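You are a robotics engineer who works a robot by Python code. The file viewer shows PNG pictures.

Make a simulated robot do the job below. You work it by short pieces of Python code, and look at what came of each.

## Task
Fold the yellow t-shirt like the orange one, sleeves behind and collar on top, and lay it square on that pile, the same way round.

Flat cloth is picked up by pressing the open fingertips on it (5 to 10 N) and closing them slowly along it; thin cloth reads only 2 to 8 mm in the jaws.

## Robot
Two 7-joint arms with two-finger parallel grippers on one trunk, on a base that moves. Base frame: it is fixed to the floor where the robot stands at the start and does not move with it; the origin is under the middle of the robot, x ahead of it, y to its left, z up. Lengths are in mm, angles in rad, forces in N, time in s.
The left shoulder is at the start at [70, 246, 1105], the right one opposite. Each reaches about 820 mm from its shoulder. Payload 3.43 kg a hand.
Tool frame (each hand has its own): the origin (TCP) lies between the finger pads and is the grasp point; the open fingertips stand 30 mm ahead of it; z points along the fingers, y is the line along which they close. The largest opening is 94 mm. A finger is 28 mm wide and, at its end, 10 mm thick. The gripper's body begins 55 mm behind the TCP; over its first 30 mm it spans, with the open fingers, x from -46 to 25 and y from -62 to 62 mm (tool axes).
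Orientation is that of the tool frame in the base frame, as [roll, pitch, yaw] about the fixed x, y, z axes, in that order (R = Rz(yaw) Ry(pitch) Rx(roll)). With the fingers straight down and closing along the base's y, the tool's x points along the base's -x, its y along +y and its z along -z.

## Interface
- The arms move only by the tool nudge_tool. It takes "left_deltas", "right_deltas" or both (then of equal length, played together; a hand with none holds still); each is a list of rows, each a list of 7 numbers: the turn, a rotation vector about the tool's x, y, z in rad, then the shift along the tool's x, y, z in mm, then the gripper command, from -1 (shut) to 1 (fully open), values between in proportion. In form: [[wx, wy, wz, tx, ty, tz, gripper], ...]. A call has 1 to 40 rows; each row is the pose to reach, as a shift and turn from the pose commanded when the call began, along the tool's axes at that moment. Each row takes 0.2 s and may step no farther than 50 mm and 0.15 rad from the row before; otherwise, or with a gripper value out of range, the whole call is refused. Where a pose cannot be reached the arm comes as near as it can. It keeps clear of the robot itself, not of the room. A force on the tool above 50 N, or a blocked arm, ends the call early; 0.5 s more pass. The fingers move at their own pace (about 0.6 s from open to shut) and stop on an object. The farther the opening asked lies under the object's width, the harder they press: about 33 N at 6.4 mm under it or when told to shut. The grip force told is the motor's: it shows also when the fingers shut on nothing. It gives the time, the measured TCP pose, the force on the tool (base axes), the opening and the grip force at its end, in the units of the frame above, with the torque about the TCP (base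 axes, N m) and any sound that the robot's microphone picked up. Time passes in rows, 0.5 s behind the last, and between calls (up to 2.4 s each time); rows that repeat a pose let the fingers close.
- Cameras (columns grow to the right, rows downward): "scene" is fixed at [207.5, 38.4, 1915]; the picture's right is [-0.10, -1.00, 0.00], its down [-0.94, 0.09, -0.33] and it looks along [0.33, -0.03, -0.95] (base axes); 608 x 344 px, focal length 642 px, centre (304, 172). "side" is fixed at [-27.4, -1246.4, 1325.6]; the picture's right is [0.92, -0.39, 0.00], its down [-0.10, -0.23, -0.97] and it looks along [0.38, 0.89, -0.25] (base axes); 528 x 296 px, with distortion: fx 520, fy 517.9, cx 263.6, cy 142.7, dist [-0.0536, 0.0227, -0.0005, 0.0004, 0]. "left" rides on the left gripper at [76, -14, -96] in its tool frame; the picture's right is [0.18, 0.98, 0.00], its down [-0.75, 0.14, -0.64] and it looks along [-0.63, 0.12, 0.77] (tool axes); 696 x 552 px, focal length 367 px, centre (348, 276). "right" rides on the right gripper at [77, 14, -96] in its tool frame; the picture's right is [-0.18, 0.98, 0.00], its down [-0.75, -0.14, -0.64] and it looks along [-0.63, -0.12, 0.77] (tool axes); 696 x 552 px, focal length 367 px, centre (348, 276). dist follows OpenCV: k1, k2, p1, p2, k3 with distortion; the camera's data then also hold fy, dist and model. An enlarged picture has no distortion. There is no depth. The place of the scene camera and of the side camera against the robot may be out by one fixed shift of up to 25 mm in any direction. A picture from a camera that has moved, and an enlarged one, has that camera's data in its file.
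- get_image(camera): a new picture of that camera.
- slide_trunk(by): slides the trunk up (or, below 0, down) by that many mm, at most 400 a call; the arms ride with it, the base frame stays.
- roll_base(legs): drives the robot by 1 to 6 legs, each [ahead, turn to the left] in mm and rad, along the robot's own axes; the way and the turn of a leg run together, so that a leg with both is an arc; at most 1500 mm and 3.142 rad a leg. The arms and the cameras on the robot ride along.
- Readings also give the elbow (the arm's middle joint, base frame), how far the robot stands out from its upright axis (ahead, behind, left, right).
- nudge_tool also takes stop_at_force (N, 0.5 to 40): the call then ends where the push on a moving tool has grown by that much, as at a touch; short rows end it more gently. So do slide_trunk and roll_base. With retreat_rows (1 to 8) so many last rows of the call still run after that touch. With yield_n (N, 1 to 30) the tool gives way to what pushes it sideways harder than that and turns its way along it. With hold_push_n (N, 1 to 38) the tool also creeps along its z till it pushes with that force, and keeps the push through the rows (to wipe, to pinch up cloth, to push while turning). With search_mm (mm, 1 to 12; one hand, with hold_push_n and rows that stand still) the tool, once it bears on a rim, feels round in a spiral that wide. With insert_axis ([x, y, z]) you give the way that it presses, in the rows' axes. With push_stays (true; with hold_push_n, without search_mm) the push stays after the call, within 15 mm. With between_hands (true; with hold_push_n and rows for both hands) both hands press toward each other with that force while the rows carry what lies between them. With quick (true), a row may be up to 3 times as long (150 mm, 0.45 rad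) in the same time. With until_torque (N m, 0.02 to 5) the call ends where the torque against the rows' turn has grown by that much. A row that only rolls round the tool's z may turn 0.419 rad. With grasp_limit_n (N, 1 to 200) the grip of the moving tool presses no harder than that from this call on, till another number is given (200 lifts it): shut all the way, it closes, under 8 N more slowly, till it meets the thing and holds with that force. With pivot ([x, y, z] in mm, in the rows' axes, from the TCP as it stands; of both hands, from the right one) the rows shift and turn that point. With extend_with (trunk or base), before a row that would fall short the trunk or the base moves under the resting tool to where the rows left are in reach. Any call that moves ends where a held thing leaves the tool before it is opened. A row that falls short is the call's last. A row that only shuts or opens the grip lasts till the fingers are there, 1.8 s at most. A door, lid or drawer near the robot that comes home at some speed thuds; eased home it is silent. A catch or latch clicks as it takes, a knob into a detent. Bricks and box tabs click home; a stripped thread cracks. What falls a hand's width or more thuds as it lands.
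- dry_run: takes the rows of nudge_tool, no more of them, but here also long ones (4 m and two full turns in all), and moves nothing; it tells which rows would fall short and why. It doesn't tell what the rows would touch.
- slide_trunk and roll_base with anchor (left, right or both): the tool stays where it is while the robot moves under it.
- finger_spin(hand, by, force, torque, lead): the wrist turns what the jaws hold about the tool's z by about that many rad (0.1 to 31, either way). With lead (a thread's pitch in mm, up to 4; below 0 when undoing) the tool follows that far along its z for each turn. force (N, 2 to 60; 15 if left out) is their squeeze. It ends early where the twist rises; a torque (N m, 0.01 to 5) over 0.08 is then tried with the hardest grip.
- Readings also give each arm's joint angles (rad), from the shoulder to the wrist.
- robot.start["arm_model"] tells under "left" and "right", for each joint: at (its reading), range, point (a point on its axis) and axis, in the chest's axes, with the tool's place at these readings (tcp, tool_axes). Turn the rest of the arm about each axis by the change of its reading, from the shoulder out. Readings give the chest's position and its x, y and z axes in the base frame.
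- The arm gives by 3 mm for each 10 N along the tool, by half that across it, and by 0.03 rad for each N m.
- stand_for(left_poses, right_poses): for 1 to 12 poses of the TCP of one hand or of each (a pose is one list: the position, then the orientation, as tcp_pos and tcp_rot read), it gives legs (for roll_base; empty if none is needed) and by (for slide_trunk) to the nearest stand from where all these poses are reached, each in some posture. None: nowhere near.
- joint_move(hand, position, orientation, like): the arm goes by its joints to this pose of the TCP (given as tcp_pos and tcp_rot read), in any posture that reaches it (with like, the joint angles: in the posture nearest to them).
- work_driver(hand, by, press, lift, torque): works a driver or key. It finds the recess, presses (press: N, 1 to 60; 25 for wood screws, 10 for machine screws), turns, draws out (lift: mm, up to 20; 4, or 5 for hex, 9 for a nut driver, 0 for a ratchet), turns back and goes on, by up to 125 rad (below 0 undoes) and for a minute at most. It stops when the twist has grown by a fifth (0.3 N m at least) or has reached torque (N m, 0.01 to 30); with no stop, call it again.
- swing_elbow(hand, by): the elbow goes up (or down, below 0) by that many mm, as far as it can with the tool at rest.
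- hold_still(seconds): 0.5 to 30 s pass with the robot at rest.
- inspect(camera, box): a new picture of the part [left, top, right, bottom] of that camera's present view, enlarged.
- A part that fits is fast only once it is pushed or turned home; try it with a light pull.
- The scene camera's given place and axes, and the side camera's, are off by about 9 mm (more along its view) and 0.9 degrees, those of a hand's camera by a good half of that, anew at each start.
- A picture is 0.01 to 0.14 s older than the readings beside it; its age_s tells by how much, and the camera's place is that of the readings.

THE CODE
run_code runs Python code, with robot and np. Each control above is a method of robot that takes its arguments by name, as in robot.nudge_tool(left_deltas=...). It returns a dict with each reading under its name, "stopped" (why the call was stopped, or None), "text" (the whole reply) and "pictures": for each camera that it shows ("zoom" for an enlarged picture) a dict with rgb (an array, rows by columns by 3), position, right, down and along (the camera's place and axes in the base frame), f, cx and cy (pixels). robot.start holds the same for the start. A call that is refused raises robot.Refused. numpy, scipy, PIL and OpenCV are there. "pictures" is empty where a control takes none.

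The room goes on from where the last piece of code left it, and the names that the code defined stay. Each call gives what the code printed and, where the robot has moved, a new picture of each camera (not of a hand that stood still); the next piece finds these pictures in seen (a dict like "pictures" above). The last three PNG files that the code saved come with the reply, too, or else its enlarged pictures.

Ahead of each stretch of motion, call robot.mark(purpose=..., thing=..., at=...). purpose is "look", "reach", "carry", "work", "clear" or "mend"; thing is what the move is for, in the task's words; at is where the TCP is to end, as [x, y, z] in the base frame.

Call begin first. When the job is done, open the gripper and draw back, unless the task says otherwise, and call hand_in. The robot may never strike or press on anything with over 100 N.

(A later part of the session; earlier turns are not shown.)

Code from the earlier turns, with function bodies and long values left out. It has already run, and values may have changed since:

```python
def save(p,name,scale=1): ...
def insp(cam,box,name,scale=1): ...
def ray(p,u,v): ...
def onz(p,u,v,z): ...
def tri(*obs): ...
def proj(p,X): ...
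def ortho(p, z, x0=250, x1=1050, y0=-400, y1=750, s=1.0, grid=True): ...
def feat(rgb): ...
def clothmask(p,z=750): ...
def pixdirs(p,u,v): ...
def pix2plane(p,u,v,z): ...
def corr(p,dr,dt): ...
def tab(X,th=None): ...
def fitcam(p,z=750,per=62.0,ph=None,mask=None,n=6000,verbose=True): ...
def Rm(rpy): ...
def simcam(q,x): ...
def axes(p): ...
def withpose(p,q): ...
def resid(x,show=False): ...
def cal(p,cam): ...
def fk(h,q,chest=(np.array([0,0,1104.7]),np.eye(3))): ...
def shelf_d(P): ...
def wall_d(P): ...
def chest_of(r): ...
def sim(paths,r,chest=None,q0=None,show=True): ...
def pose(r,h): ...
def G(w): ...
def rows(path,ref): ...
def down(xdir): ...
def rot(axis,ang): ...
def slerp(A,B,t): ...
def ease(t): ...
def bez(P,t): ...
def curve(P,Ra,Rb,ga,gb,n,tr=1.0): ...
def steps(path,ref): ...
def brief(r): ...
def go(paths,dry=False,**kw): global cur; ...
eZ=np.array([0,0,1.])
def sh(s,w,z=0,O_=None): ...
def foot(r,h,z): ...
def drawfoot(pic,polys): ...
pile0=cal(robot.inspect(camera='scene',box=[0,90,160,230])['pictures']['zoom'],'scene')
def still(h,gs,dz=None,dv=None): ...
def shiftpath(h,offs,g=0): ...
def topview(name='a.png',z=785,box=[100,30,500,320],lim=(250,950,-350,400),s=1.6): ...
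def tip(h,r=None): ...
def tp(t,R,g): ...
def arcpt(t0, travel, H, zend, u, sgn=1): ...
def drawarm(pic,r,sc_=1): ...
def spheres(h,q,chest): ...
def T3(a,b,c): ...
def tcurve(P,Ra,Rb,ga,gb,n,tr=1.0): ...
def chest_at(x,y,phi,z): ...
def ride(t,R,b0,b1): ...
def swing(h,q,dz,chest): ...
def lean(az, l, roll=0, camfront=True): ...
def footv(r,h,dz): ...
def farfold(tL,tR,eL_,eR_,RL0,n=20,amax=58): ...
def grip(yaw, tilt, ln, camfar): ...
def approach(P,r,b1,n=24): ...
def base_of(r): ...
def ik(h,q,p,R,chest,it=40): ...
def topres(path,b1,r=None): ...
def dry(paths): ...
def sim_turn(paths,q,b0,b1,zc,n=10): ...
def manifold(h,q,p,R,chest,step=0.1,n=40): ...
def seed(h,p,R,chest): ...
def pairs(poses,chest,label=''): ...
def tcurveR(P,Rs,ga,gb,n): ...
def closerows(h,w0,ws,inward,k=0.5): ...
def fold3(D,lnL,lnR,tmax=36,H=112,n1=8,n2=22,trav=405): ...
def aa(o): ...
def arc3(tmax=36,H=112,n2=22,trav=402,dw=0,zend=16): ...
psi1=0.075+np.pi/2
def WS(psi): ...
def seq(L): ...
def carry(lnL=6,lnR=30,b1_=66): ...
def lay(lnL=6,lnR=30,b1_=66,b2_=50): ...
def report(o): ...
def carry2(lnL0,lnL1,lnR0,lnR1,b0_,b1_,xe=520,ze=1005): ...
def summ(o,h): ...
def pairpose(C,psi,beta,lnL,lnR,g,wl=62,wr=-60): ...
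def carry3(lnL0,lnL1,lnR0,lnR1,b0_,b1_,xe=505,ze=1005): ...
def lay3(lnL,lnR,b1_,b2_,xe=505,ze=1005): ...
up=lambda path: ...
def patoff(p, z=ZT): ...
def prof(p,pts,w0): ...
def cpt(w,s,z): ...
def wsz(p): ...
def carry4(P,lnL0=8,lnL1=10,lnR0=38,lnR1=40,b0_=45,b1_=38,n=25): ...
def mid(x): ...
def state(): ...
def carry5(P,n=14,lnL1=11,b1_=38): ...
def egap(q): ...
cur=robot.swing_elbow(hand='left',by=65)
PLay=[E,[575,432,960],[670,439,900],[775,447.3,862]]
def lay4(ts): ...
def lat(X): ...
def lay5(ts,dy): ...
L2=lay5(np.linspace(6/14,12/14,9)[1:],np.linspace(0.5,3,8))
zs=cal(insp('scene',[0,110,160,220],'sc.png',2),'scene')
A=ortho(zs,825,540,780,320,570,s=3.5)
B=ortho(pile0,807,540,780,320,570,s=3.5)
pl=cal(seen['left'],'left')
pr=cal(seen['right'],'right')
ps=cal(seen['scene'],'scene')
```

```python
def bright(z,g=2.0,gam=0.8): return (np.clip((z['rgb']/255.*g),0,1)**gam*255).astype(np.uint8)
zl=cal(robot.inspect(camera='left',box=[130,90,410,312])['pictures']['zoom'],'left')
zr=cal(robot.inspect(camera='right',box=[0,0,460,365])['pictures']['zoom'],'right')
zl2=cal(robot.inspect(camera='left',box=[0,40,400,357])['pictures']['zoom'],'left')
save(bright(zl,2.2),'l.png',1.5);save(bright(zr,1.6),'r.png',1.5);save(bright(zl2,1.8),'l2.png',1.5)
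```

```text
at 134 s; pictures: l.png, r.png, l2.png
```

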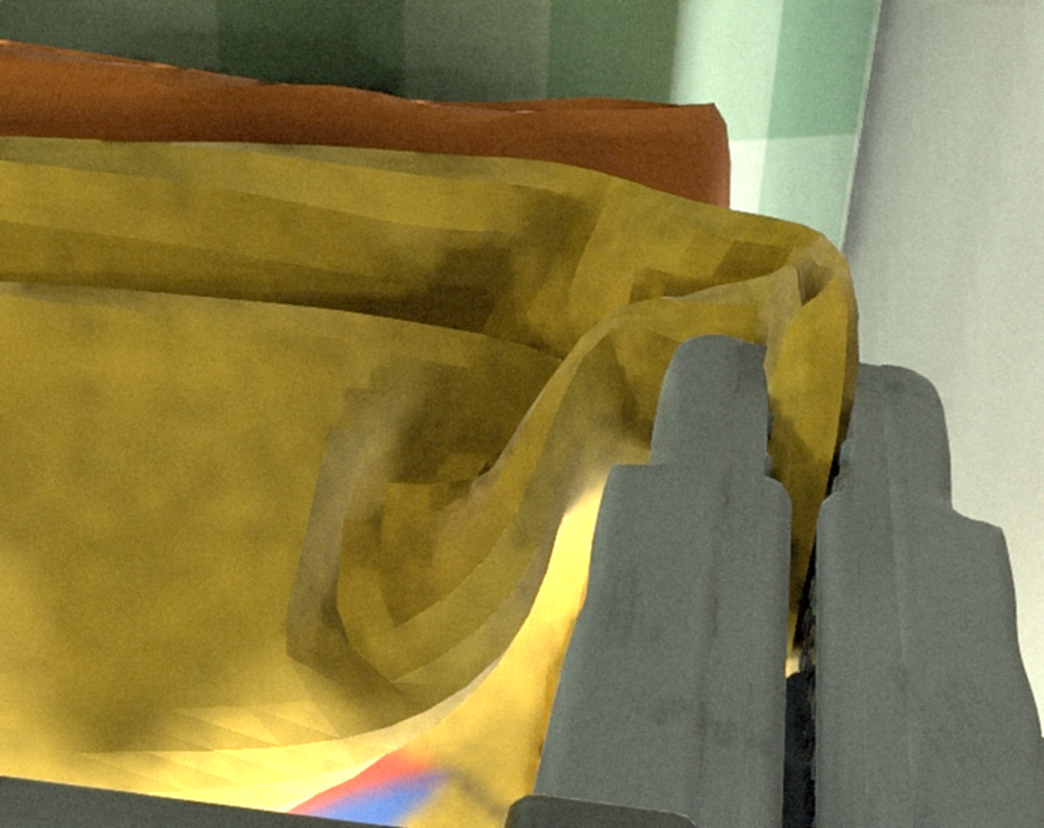

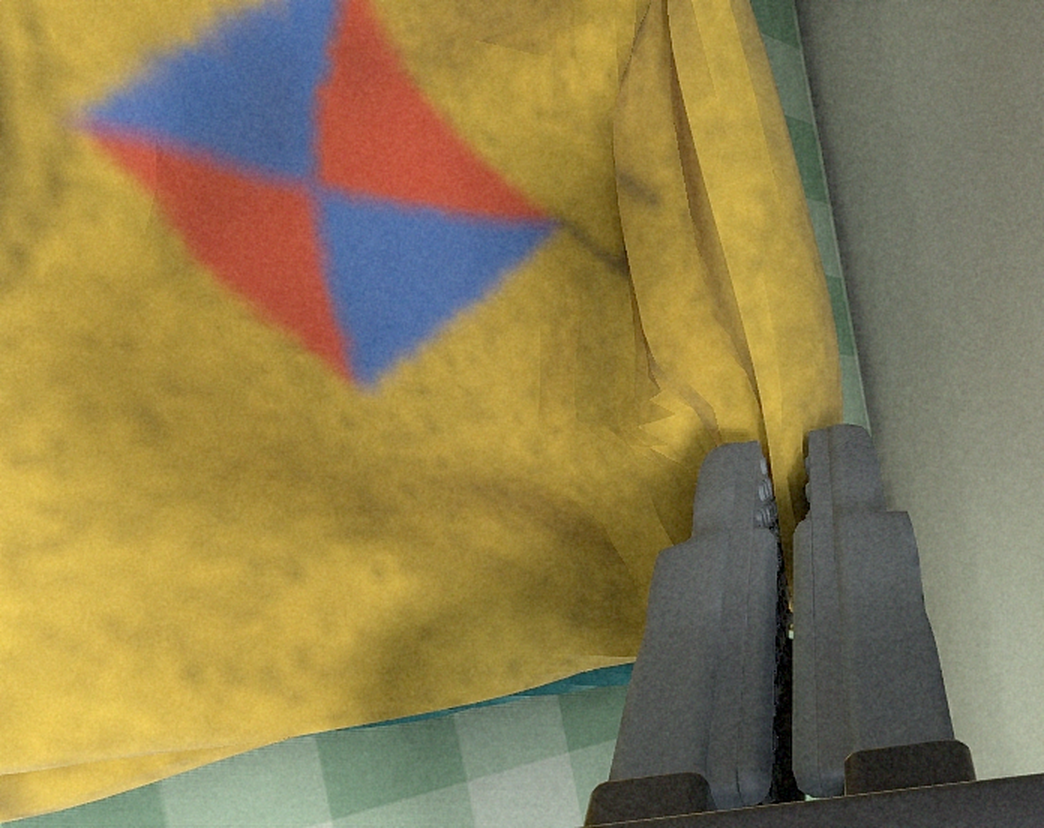

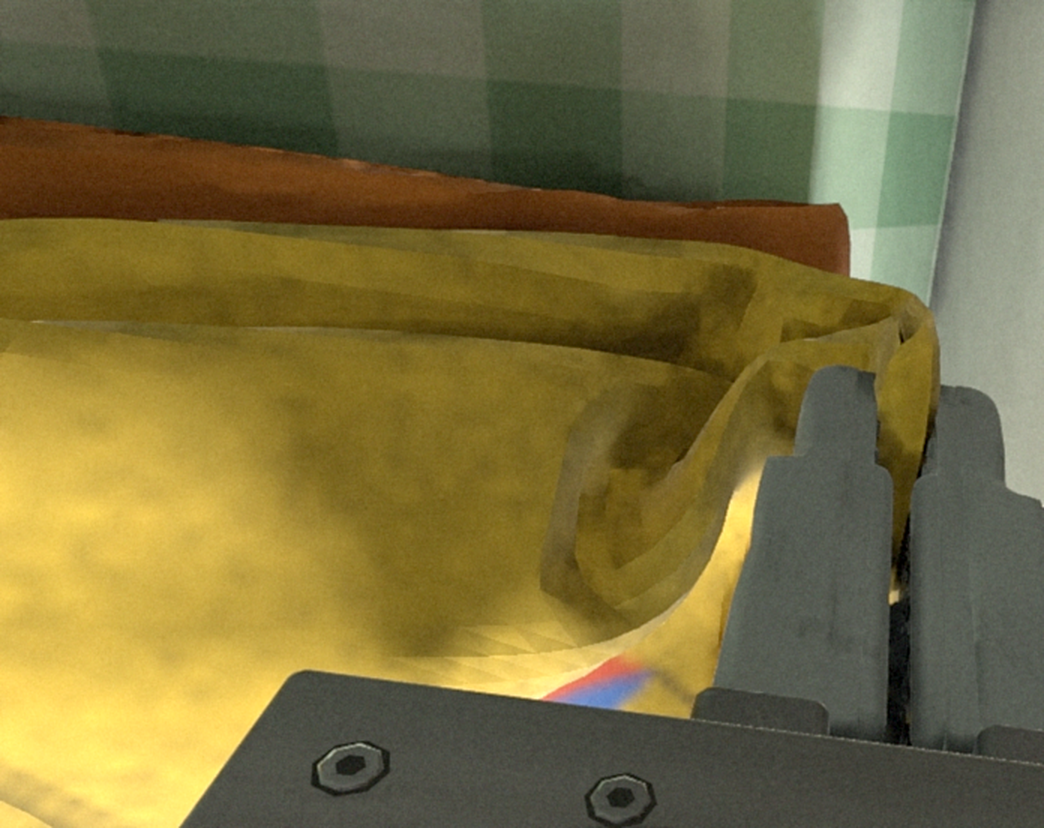

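```python
sd=cal(seen['side'],'side')
def atY(p,u,v,y):
    o_,d_=ray(p,u,v);return (o_+d_*(y-o_[1])/d_[1]).round()
for nm,(a,b) in (('neck',(195,230)),('shoulder',(225,213)),('hem near',(243,160)),('hem in',(285,133))):
    u,v=245+(a-264)/4.23,170+(b-148)/4.23
    print(nm,[atY(sd,u,v,y) for y in (130,170,210,250)])
# present: left edge of the hem half, and the pleat, for several heights
for uv in ((0,138),(300,148),(560,162),(720,210),(820,235),(0,283),(300,305),(550,358),(330,430),(290,650),(400,690),(610,320)):
    u,v=uv[0]/1.5,uv[1]/1.5
    print(uv,[onz(zl,u,v,z).round() for z in (815,835,855,875)])
for uv in ((555,222),(628,270),(620,130),(655,390),(630,660),(300,735)):
    u,v=uv[0]/1.5,uv[1]/1.5
    print('R',uv,[onz(zr,u,v,z).round() for z in (815,835,855,875)])
print(tri((zs,218/2,78/2),(zr,555/1.5,222/1.5)),tri((zs,358/2,188/2),(zr,365/1.5,392/1.5)))
```

```text
neck [array([453., 130., 837.]), array([467., 170., 823.]), array([481., 210., 808.]), array([495., 250., 794.])]
shoulder [array([475., 130., 847.]), array([490., 170., 832.]), array([505., 210., 818.]), array([520., 250., 804.])]
hem near [array([489., 130., 884.]), array([504., 170., 871.]), array([519., 210., 858.]), array([535., 250., 845.])]
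hem in [array([521., 130., 900.]), array([537., 170., 888.]), array([553., 210., 875.]), array([569., 250., 862.])]
(0, 138) [array([673., 525., 815.]), array([663., 528., 835.]), array([654., 532., 855.]), array([645., 536., 875.])]
(300, 148) [array([706., 527., 815.]), array([692., 530., 835.]), array([679., 533., 855.]), array([665., 537., 875.])]
(560, 162) [array([747., 529., 815.]), array([728., 532., 835.]), array([709., 535., 855.]), array([690., 538., 875.])]
(720, 210) [array([784., 524., 815.]), array([759., 528., 835.]), array([735., 531., 855.]), array([711., 535., 875.])]
(820, 235) [array([812., 521., 815.]), array([784., 525., 835.]), array([756., 529., 855.]), array([729., 533., 875.])]
(0, 283) [array([672., 510., 815.]), array([663., 516., 835.]), array([654., 521., 855.]), array([645., 527., 875.])]
(300, 305) [array([708., 508., 815.]), array([694., 514., 835.]), array([680., 520., 855.]), array([666., 526., 875.])]
(550, 358) [array([751., 500., 815.]), array([731., 507., 835.]), array([712., 514., 855.]), array([692., 521., 875.])]
(330, 430) [array([713., 492., 815.]), array([699., 500., 835.]), array([684., 508., 855.]), array([669., 516., 875.])]
(290, 650) [array([710., 460., 815.]), array([696., 472., 835.]), array([681., 484., 855.]), array([667., 497., 875.])]
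(400, 690) [array([730., 449., 815.]), array([713., 462., 835.]), array([696., 476., 855.]), array([679., 490., 875.])]
(610, 320) [array([762., 506., 815.]), array([741., 512., 835.]), array([720., 518., 855.]), array([699., 524., 875.])]
R (555, 222) [array([731., 469., 815.]), array([720., 456., 835.]), array([709., 443., 855.]), array([698., 431., 875.])]
R (628, 270) [array([751., 463., 815.]), array([737., 451., 835.]), array([724., 438., 855.]), array([711., 426., 875.])]
R (620, 130) [array([751., 500., 815.]), array([738., 484., 835.]), array([725., 467., 855.]), array([711., 451., 875.])]
R (655, 390) [array([756., 432., 815.]), array([742., 424., 835.]), array([728., 415., 855.]), array([714., 407., 875.])]
R (630, 660) [array([743., 363., 815.]), array([730., 363., 835.]), array([718., 362., 855.]), array([706., 361., 875.])]
R (300, 735) [array([672., 353., 815.]), array([668., 354., 835.]), array([663., 354., 855.]), array([659., 355., 875.])]
(array([722.1, 459.4, 830.2]), [0.5, 0.5]) (array([680.9, 415.1, 833.7]), [1.6, 1.6])
at 134 s; pictures: none, as the robot has not moved
```

```python
def Cax(x,z,dy=0): return np.array([x,450.3+0.078*(x-775)+dy,z])
def bodylow(x):
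    out=[]
    for h in ('left','right'):
        p,R,g=x[h];P=[p+R@np.array([a,b,c]) for a in (-46,25) for b in (-62,62) for c in (-55,-85)]
        F=[p+R@np.array([a,b,30]) for a in (-14,14) for b in (-max(g,7)/2-10,max(g,7)/2+10)]
        out.append((min(P,key=lambda v:v[2]).round(),min(F,key=lambda v:v[2]).round(),round(max(f[0] for f in F))))
    return out
for b in (50,55):
    T=[pairpose(Cax(x,z),psi1,50+(b-50)*f,11,40,g) for x,z,g,f in ((745,872,0,.3),(758,860,0,.6),(768,848,0,1),(778,851,16,1),(790,855,16,1),(800,860,16,1),(810,872,16,1))]
    o=sim(seq(T),cur);print([round(l[0][3],2) for l in o['left']],[round(l[1],1) for l in o['left']],[round(l[0][3],2) for l in o['right']]);print(bodylow(T[2]),bodylow(T[-1]));dry(seq(T))
```

```text
left maxerr 38.6 shelf 50 (row 0) wall 28 q [ 1.71 -0.01  0.96  0.28 -0.86 -0.76 -1.36] elbow [289. 363. 981.]
right maxerr 0.2 shelf 78 (row 0) wall 227 q [ 1.61 -0.14  1.57  0.27  1.47  0.64 -1.3 ] elbow [459.   5. 971.]
arm-arm 42 (row 0)
[0.82, 0.69, 0.56, 0.28, 0.28, 0.28, 0.28] [0.0, 0.1, 0.1, 0.2, 14.1, 26.1, 38.6] [1.0, 0.92, 0.85, 0.77, 0.65, 0.53, 0.27]
[(array([671., 443., 848.]), array([758., 497., 836.]), 775), (array([712., 295., 828.]), array([772., 379., 837.]), 789)] [(array([713., 446., 872.]), array([797., 500., 856.]), 820), (array([754., 299., 852.]), array([811., 382., 857.]), 834)]
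left hand would fall short: row 5, 6, 7 (row 5: the arm is stretched; short by 11.0 mm and 0.0 rad; no clear posture reaches the last pose from here; it does with the base 100.0 mm ahead and 0.0 to the left; with extend_with the robot looks for a place from which the rows are in reach)
left maxerr 26.4 shelf 54 (row 0) wall 28 q [ 1.69 -0.01  0.97  0.27 -0.91 -0.66 -1.37] elbow [290. 362. 976.]
right maxerr 0.1 shelf 81 (row 0) wall 226 q [ 1.63 -0.03  1.45  0.51  1.33  0.53 -1.02] elbow [479. -22. 972.]
arm-arm 42 (row 0)
[0.86, 0.78, 0.72, 0.59, 0.27, 0.27, 0.27] [0.0, 0.0, 0.0, 0.1, 0.1, 13.2, 26.4] [1.01, 0.95, 0.91, 0.84, 0.74, 0.64, 0.51]
[(array([672., 443., 840.]), array([759., 497., 835.]), 774), (array([715., 295., 823.]), array([773., 379., 837.]), 788)] [(array([714., 446., 864.]), array([798., 501., 856.]), 819), (array([757., 299., 847.]), array([812., 382., 857.]), 833)]
left hand would fall short: row 6, 7 (row 6: the arm is stretched; short by 10.0 mm and 0.0 rad; no clear posture reaches the last pose from here; it does with the base 100.0 mm ahead and 0.0 to the left; with extend_with the robot looks for a place from which the rows are in reach)
at 134 s; pictures: scene, side
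```

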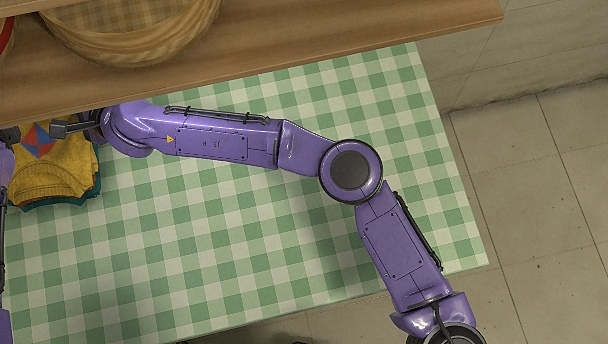

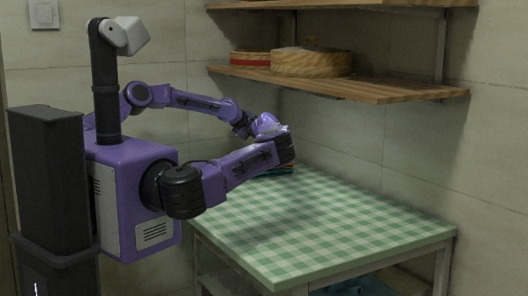

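```python
T=[pairpose(Cax(x,z,1),psi1,b,11,40,0) for x,z,b in ((739,876,50.5),(747,870,51),(754,863,52),(760,856,53),(764,851,53))]
robot.mark(purpose='carry',thing='yellow t-shirt',at=[float(v) for v in T[-1]['left'][0]])
r=go(seq(T));print(state())
zs=cal(insp('scene',[0,110,160,220],'sc.png'),'scene')
zl=cal(robot.inspect(camera='left',box=[0,40,420,373])['pictures']['zoom'],'left')
zr=cal(robot.inspect(camera='right',box=[0,0,460,365])['pictures']['zoom'],'right')
save(np.hstack([bright(zl,1.9),bright(zr,1.5)]),'lr.png')
save(ortho(zs,825,540,780,320,570,s=3.5),'cmp.png')
```

```text
stopped: None t 135.8
left tip [758.4 512.  852. ] F [-1.3, 1.6, 0.5] w 7.2 gf 16.6 elbow [265.9, 389.0, 1040.0] q [1.941, 0.08, 0.55, 0.728, -0.773, -0.466, -1.192]
   shelf 78 wall 28
right tip [768.3 390.7 856.2] F [0.0, 3.5, -1.6] w 6.9 gf 10.4 elbow [501.0, -63.0, 985.0] q [1.684, 0.133, 1.332, 0.913, 0.984, 0.56, -0.492]
   shelf 103 wall 227
(array([763.33944252, 451.33417488, 854.06338434]), 1.6528464086588168, 121.72862141261226, -4.196081450527572)
at 136 s; pictures: scene, right, left, side, sc.png, lr.png, cmp.png
```

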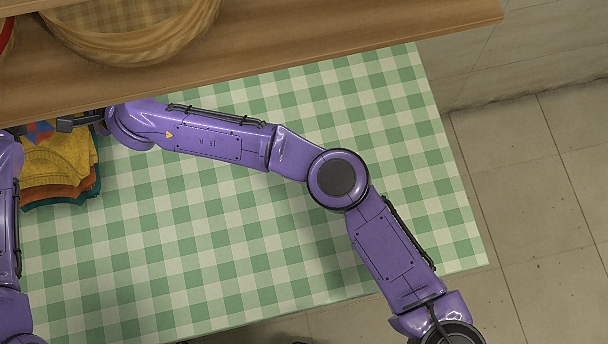

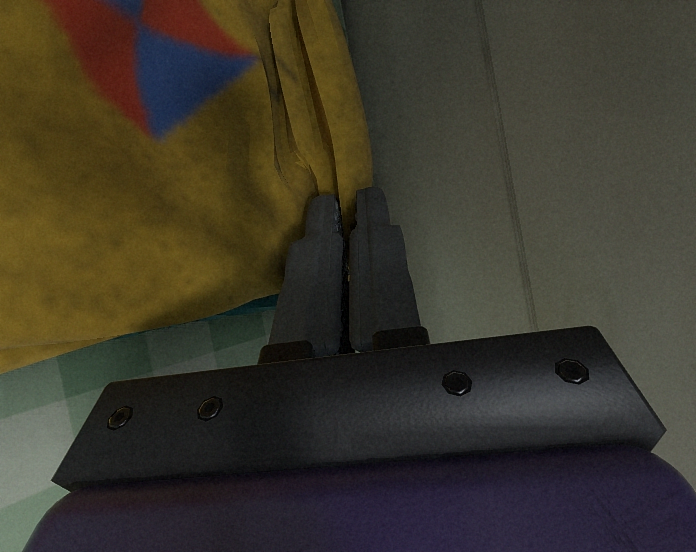

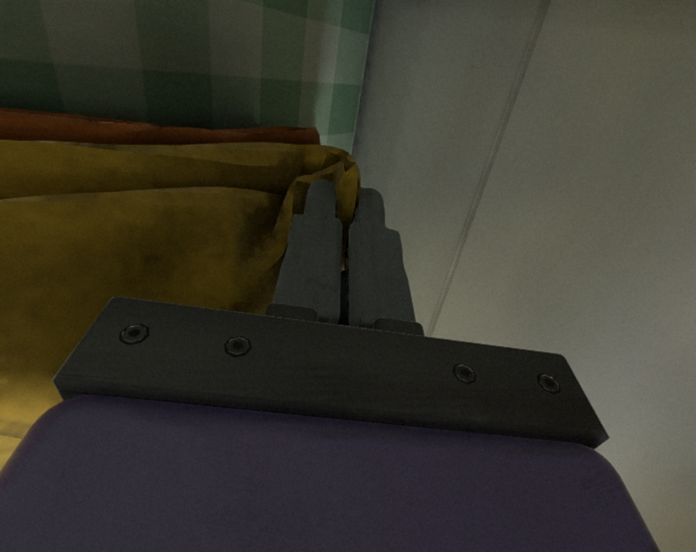

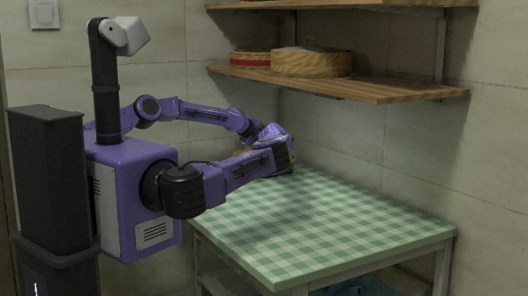

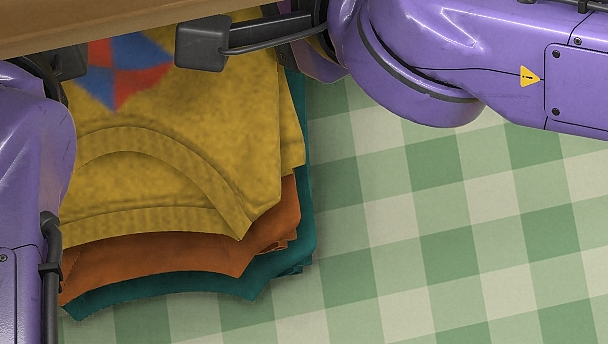

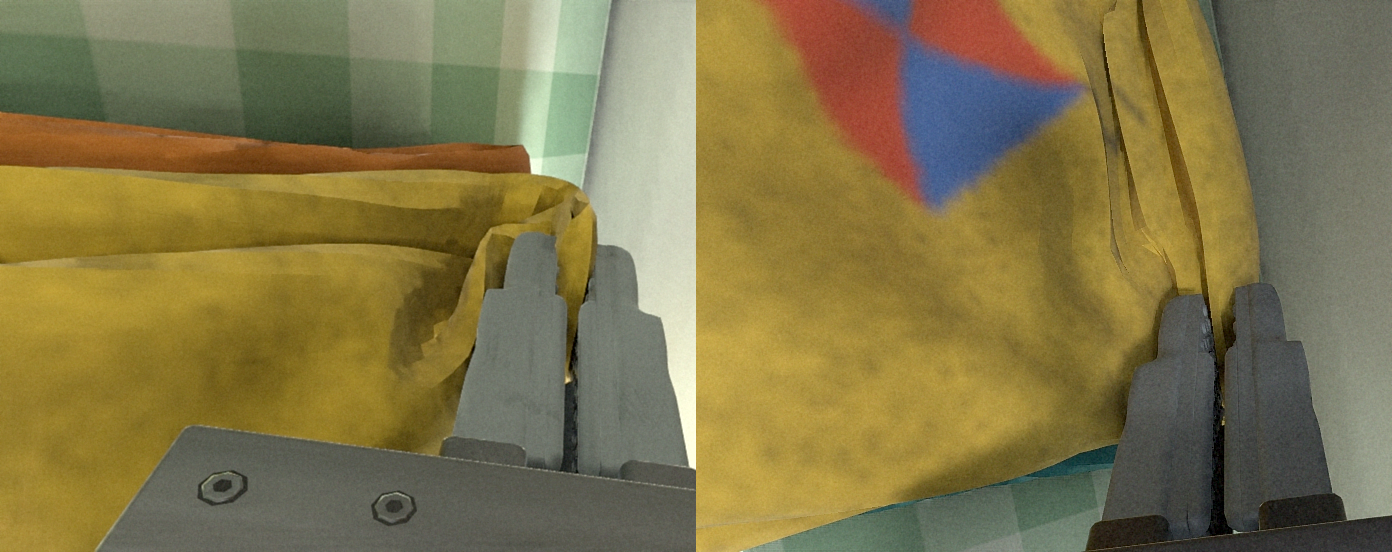

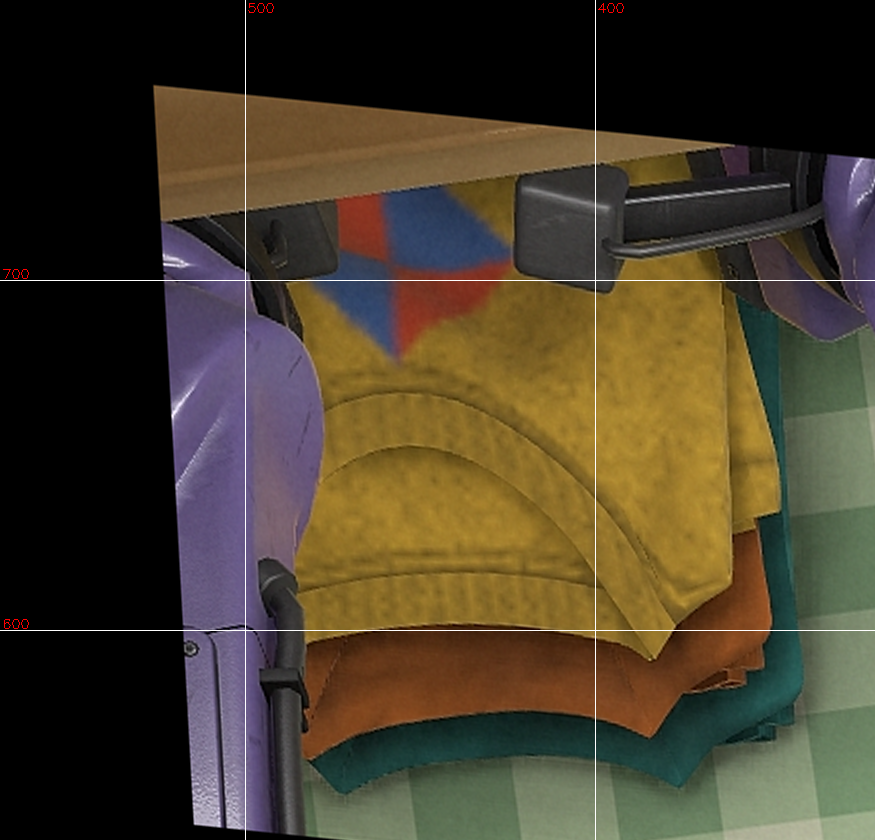

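```python
T=[pairpose(Cax(x,z,1),psi1,b,11,40,0) for x,z,b in ((763,847,52),(761.5,843,51),(760,839,50))]
print(bodylow(T[-1]))
robot.mark(purpose='mend',thing='yellow t-shirt (too far forward on the pile)',at=[float(v) for v in pairpose(Cax(725,839,1),psi1,50,11,40,0)['left'][0]])
r=go(seq(T),stop_at_force=4);print(state())
zs=cal(robot.inspect(camera='scene',box=[0,110,160,220])['pictures']['zoom'],'scene')
save(ortho(zs,825,540,780,320,570,s=3.5),'cmp.png')
```

```text
[(array([663., 443., 839.]), array([750., 498., 827.]), 767), (array([704., 296., 819.]), array([764., 379., 828.]), 781)]
stopped: stopped in row 3 (left hand): the force on the tool changed by as much as was asked; the commanded pose now lies on the row's line, as far along as the tool got t 137.4
left tip [757.5 512.3 844.6] F [-0.6, 0.4, 3.3] w 6.9 gf 15.7 elbow [269.0, 388.0, 1031.0] q [1.906, 0.075, 0.588, 0.672, -0.74, -0.534, -1.234]
   shelf 79 wall 28
right tip [765.9 390.4 848.6] F [0.2, 3.1, -0.3] w 6.9 gf 9.9 elbow [500.0, -61.0, 983.0] q [1.677, 0.124, 1.337, 0.894, 1.051, 0.576, -0.55]
   shelf 105 wall 226
(array([761.69129537, 451.33621342, 846.58980076]), 1.6393578292426703, 122.11711331669886, -3.984768539212382)
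at 138 s; pictures: scene, right, left, side, cmp.png
```

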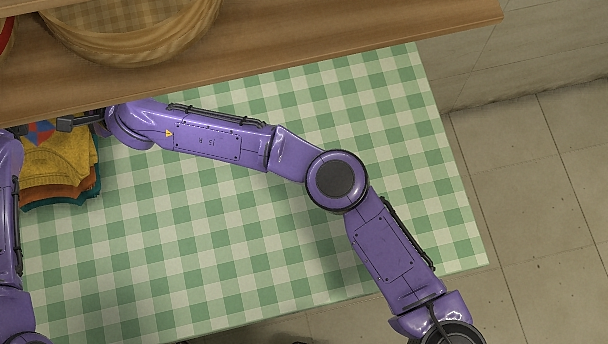

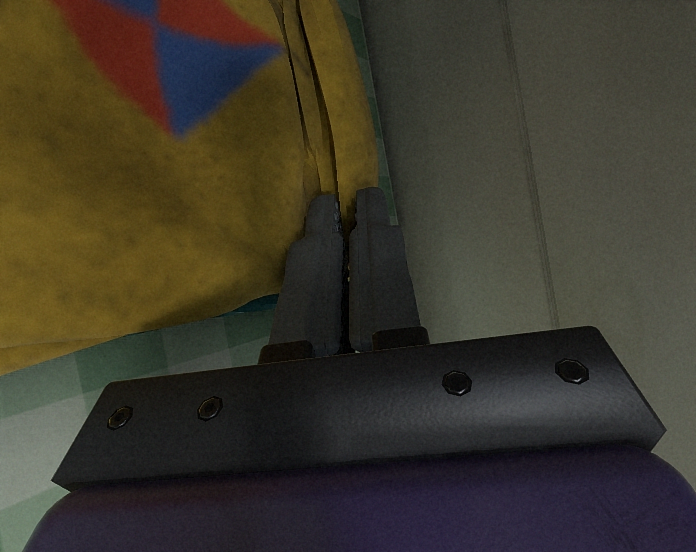

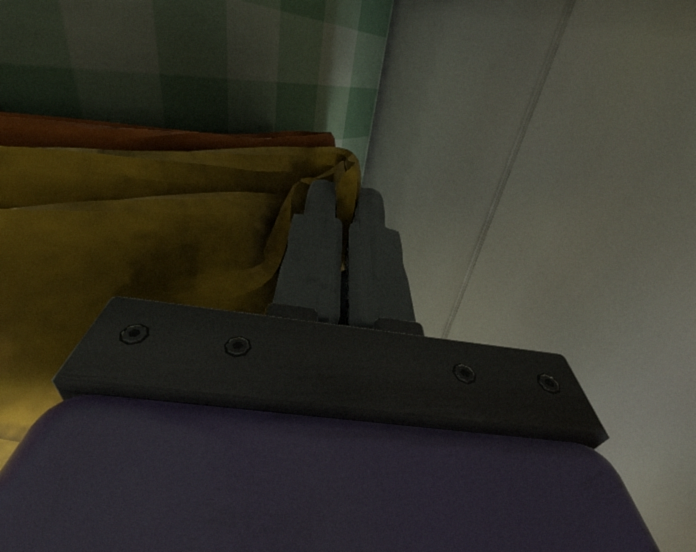

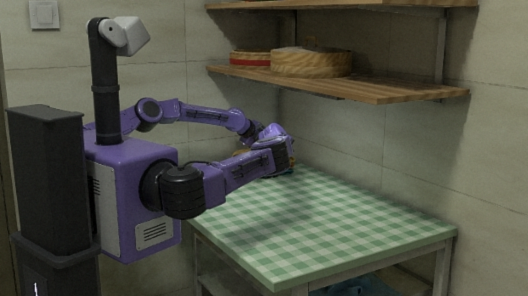

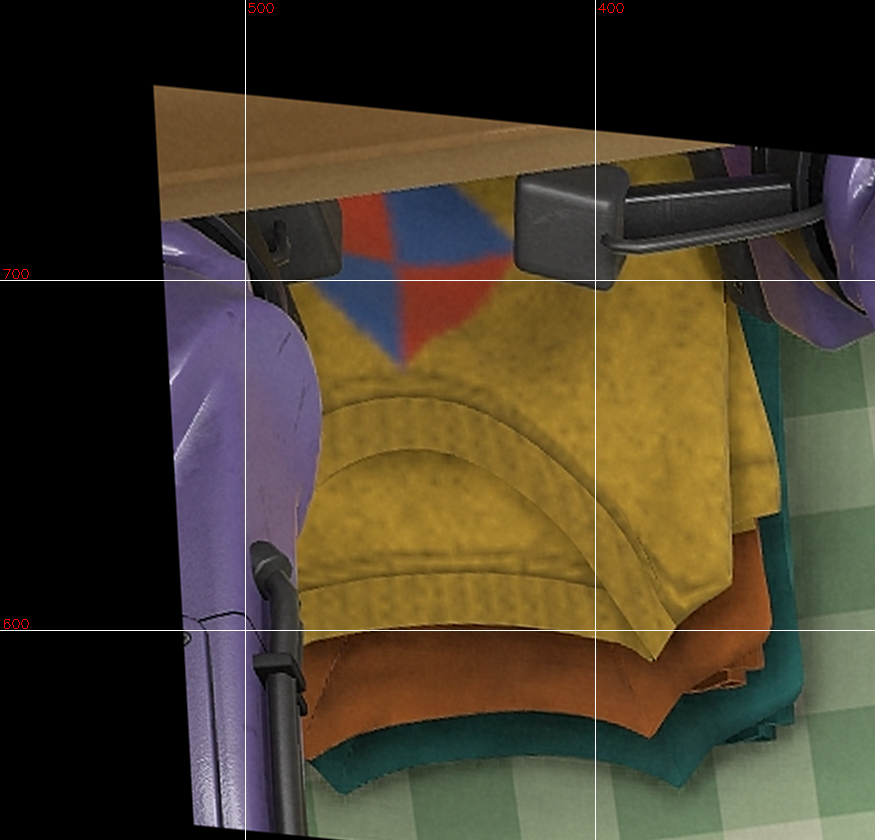

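```python
wA,sA=WS(psi1)   # sA: forward along the pile, wA: to the left
def shifted(ds,dzL,dzR,g=0,dw=0):
    out={}
    for h,dz in (('left',dzL),('right',dzR)):
        p,R=pose(cur,h);out[h]=(p+sA*ds+wA*dw+eZ*dz,R,g)
    return out
r=go(seq([shifted(-2,0,-2),shifted(-8,-0.4,-2.6),shifted(-15,-0.8,-3),shifted(-22,-1.2,-3.4)]));print(state())
zs=cal(robot.inspect(camera='scene',box=[0,110,160,220])['pictures']['zoom'],'scene')
save(ortho(zs,825,540,780,320,570,s=3.5),'cmp.png')
```

```text
stopped: None t 138.9
left tip [736.2 510.6 843.5] F [2.4, 1.0, 4.2] w 6.9 gf 16.0 elbow [253.0, 395.0, 1065.0] q [2.035, 0.112, 0.478, 0.904, -0.801, -0.414, -1.131]
   shelf 79 wall 27
right tip [744.5 388.6 846.8] F [2.7, 3.1, 1.7] w 6.9 gf 10.1 elbow [505.0, -73.0, 990.0] q [1.705, 0.168, 1.309, 1.035, 0.904, 0.607, -0.374]
   shelf 105 wall 225
(array([740.30961921, 449.55333813, 845.1417281 ]), 1.6386411852800666, 122.28608946276422, -3.348389412612505)
at 139 s; pictures: scene, right, left, side, cmp.png
```

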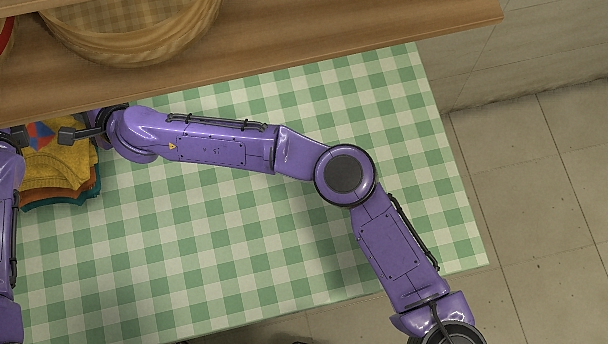

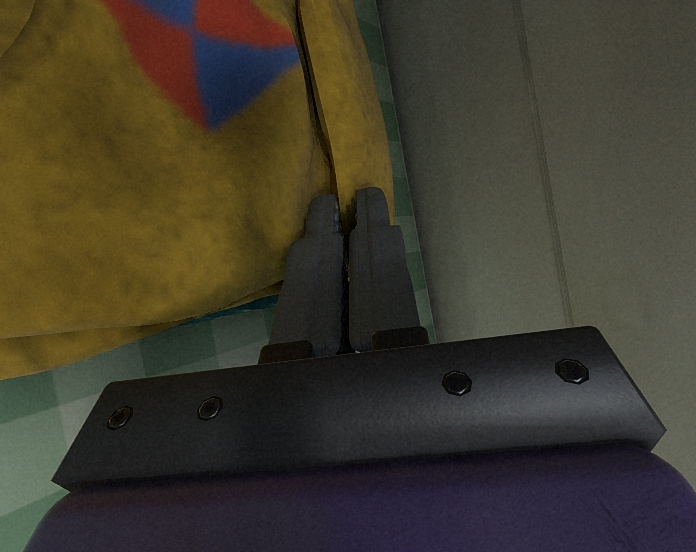

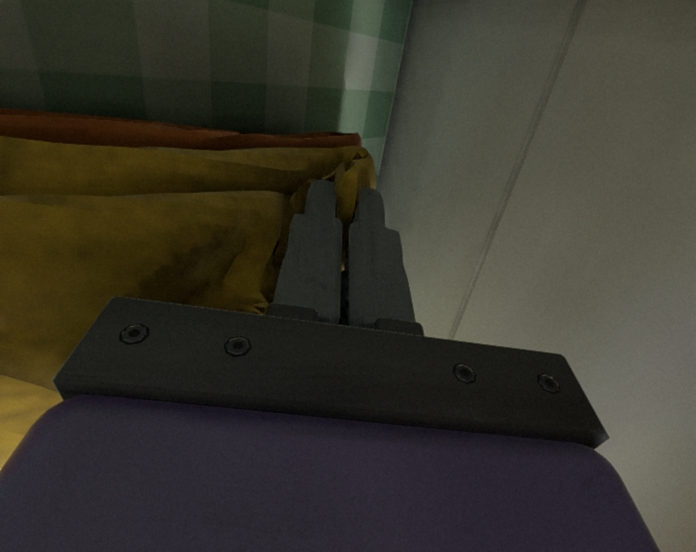

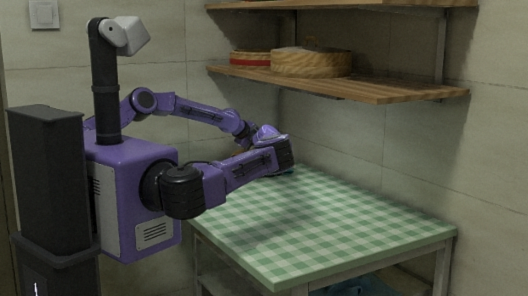

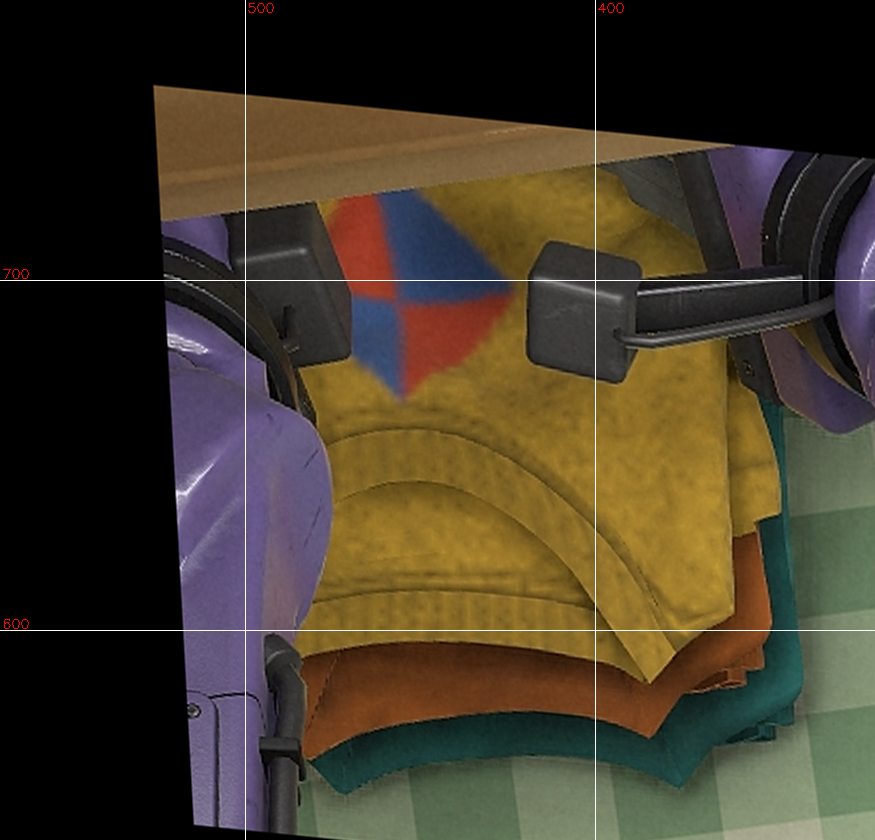

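```python
back=[pairpose(Cax(x,z,1),psi1,50,11,40,0) for x,z in ((739,853),(734,868),(722,883))]+lay5(np.linspace(0.74,0.14,9),[3]*9)
o=sim(seq(back),cur);report(o);print([round(egap(l[0])[0]) for l in o['left']],[round(l[0][0],2) for l in o['left']]);print([tuple(mid(x).round()) for x in back])
assert min(l[2] for h in o for l in o[h])>20
robot.mark(purpose='mend',thing='yellow t-shirt (lay it again, less far in)',at=[float(v) for v in lay5([0],[3])[0]['left'][0]])
r=go(seq(back));print(state(),egap(np.array(cur['left_joint angles'])))
zs=cal(insp('scene',[0,120,200,270],'sc.png'),'scene')
```

```text
left maxerr 0.1 shelf 22 (row 9) wall 21 q [ 2.84  0.45  0.39  1.69 -0.67 -0.79 -1.07] elbow [  62.  407. 1205.]
right maxerr 0.0 shelf 27 (row 10) wall 220 q [ 2.12  0.25  1.44  1.58  1.03  1.13 -0.21] elbow [ 478. -114. 1107.]
arm-arm 41 (row 11)
   left err [] 
     shelf [68, 55, 43, 37, 38, 42, 47, 34, 25, 22, 26, 35] 
     wall [27, 27, 26, 26, 25, 24, 23, 22, 22, 21, 21, 21] 
     q56 [(-0.8, -0.5), (-0.8, -0.4), (-0.8, -0.5), (-0.7, -0.6)]
   right err [] 
     shelf [94, 81, 67, 56, 49, 45, 44, 48, 37, 29, 27, 31] 
     wall  
     q56 [(1.0, 0.6), (0.9, 0.8), (0.9, 0.9), (1.0, 1.0)]
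   aa [42, 42, 42, 42, 42, 42, 42, 42, 42, 42, 41, 41]
[101, 99, 95, 92, 91, 89, 84, 79, 74, 70, 67, 65] [2.04, 2.08, 2.15, 2.28, 2.38, 2.46, 2.53, 2.6, 2.67, 2.73, 2.78, 2.84]
[(739.0, 449.0, 855.0), (734.0, 449.0, 870.0), (722.0, 448.0, 885.0), (695.0, 445.0, 898.0), (673.0, 443.0, 909.0), (652.0, 441.0, 921.0), (631.0, 439.0, 933.0), (610.0, 437.0, 945.0), (591.0, 435.0, 958.0), (571.0, 433.0, 970.0), (553.0, 431.0, 984.0), (535.0, 429.0, 997.0)]
stopped: None t 142.0
left tip [530.7 490.8 993.4] F [0.1, 0.8, 0.3] w 6.9 gf 16.5 elbow [62.0, 408.0, 1204.0] q [2.838, 0.45, 0.396, 1.684, -0.665, -0.792, -1.077]
   shelf 34 wall 20
right tip [540.3 369.1 998.7] F [0.8, 2.8, -2.5] w 6.9 gf 9.5 elbow [476.0, -113.0, 1109.0] q [2.135, 0.248, 1.431, 1.576, 1.052, 1.121, -0.218]
   shelf 31 wall 218
(array([535.5191438 , 429.95711091, 996.06416249]), 1.6499847939846963, 122.02784707213097, -5.270384299120678) (63.92140112146001, array([  62.,  409., 1205.]), array([-0.15,  0.85, -0.5 ]))
at 142 s; pictures: scene, right, left, side, sc.png
```

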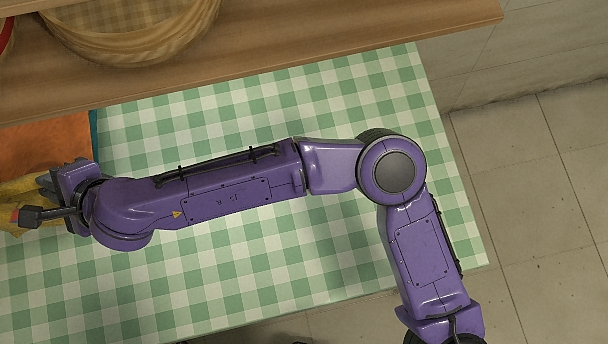

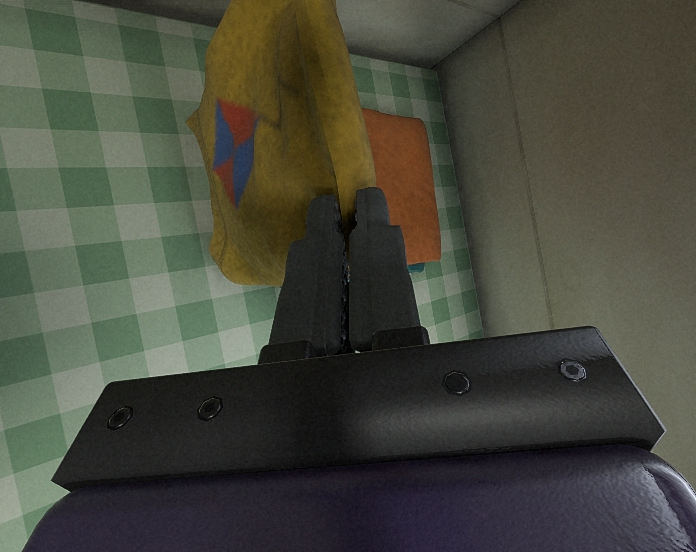

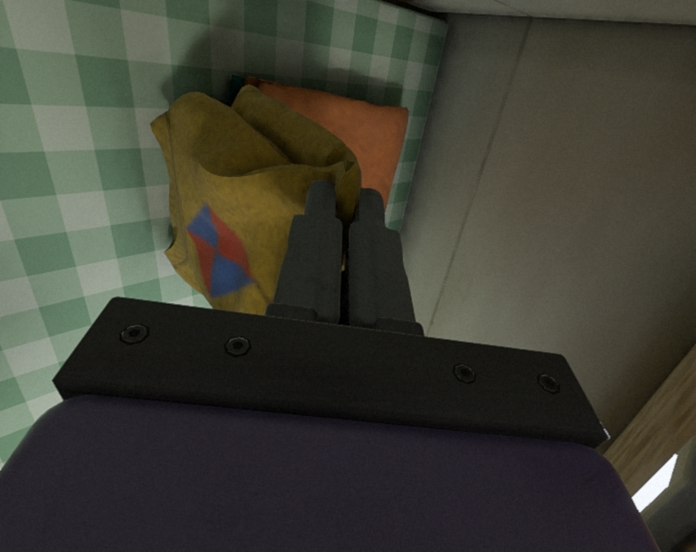

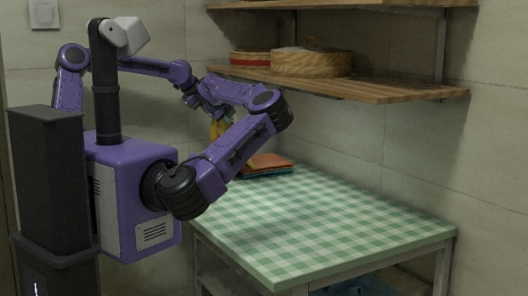

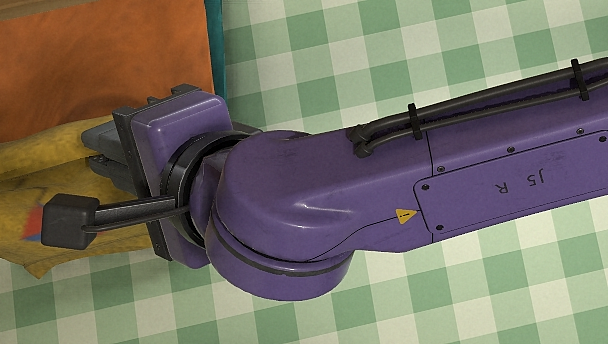

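```python
zl=cal(robot.inspect(camera='left',box=[135,55,425,285])['pictures']['zoom'],'left')
zr=cal(robot.inspect(camera='right',box=[150,20,500,298])['pictures']['zoom'],'right')
save(bright(zl,1.9),'l.png',1.5);save(bright(zr,1.5),'r.png',1.3)
z2=insp('side',[200,135,300,191],'sz.png',2)
```

```text
at 144 s; pictures: l.png, r.png, sz.png
```

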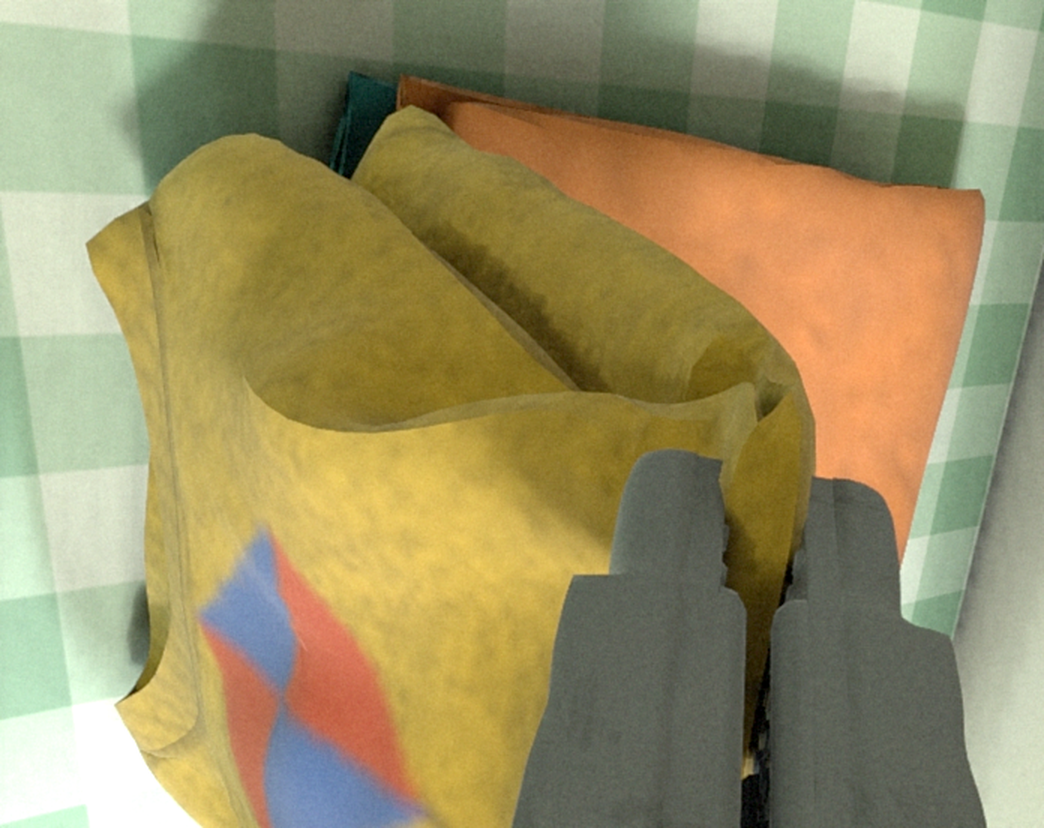

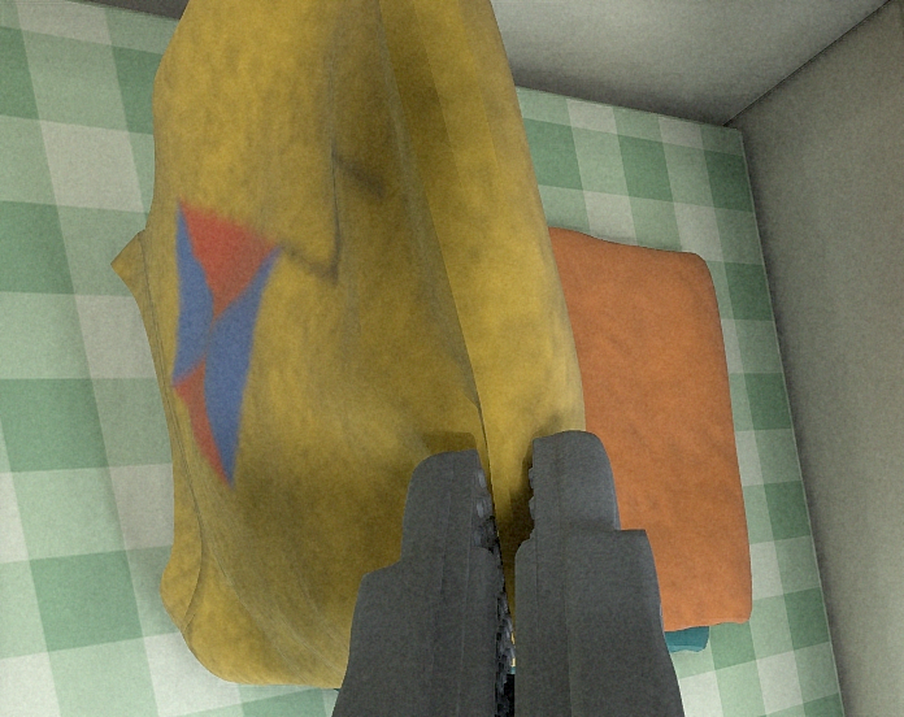

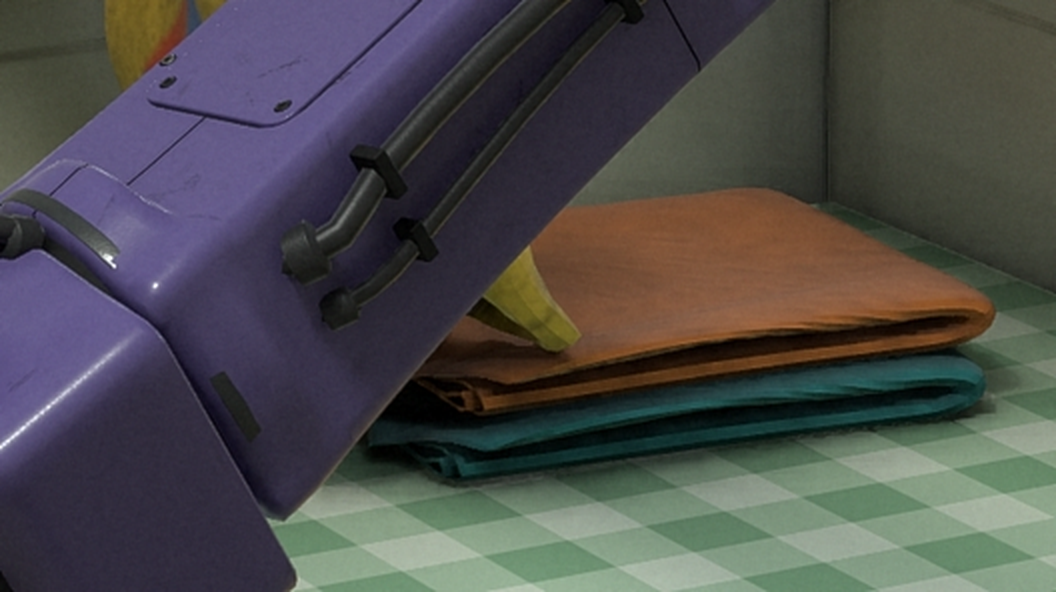

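```python
B2=[pairpose(np.array(c),psi1,38,11,40,0) for c in ([523,426.5,1004],[512,425,1013],[502,424,1021])]
o=sim(seq(B2),cur);print([round(egap(l[0])[0]) for l in o['left']],[round(l[0][0],2) for l in o['left']])
r=go(seq(B2));print(state(),egap(np.array(cur['left_joint angles'])))
zl=cal(robot.inspect(camera='left',box=[135,55,425,285])['pictures']['zoom'],'left')
save(bright(zl,1.9),'l.png',1.2)
z2=insp('side',[200,135,300,191],'sz.png',1.6)
```

```text
left maxerr 0.0 shelf 40 (row 0) wall 21 q [ 2.94  0.5   0.41  1.71 -0.59 -0.95 -1.07] elbow [  34.  408. 1208.]
right maxerr 0.0 shelf 34 (row 0) wall 220 q [ 2.19  0.24  1.48  1.59  1.12  1.19 -0.22] elbow [ 467. -114. 1124.]
arm-arm 41 (row 1)
[64, 63, 61] [2.86, 2.9, 2.94]
stopped: None t 144.9
left tip [ 497.2  486.  1021.7] F [-0.6, 0.7, 0.3] w 6.9 gf 16.3 elbow [33.0, 405.0, 1209.0] q [2.943, 0.487, 0.396, 1.716, -0.585, -0.937, -1.084]
   shelf 62 wall 22
right tip [ 506.   364.  1025.7] F [1.0, 3.2, -1.6] w 6.9 gf 10.4 elbow [467.0, -115.0, 1124.0] q [2.192, 0.239, 1.482, 1.597, 1.114, 1.19, -0.215]
   shelf 53 wall 220
(array([ 501.61653667,  424.99651566, 1023.71035025]), 1.6429291526060341, 122.3137350362279, -4.065037380900094) (63.437091077777566, array([  33.,  405., 1210.]), array([-0.1 ,  0.86, -0.5 ]))
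at 146 s; pictures: scene, right, left, side, l.png, sz.png
```

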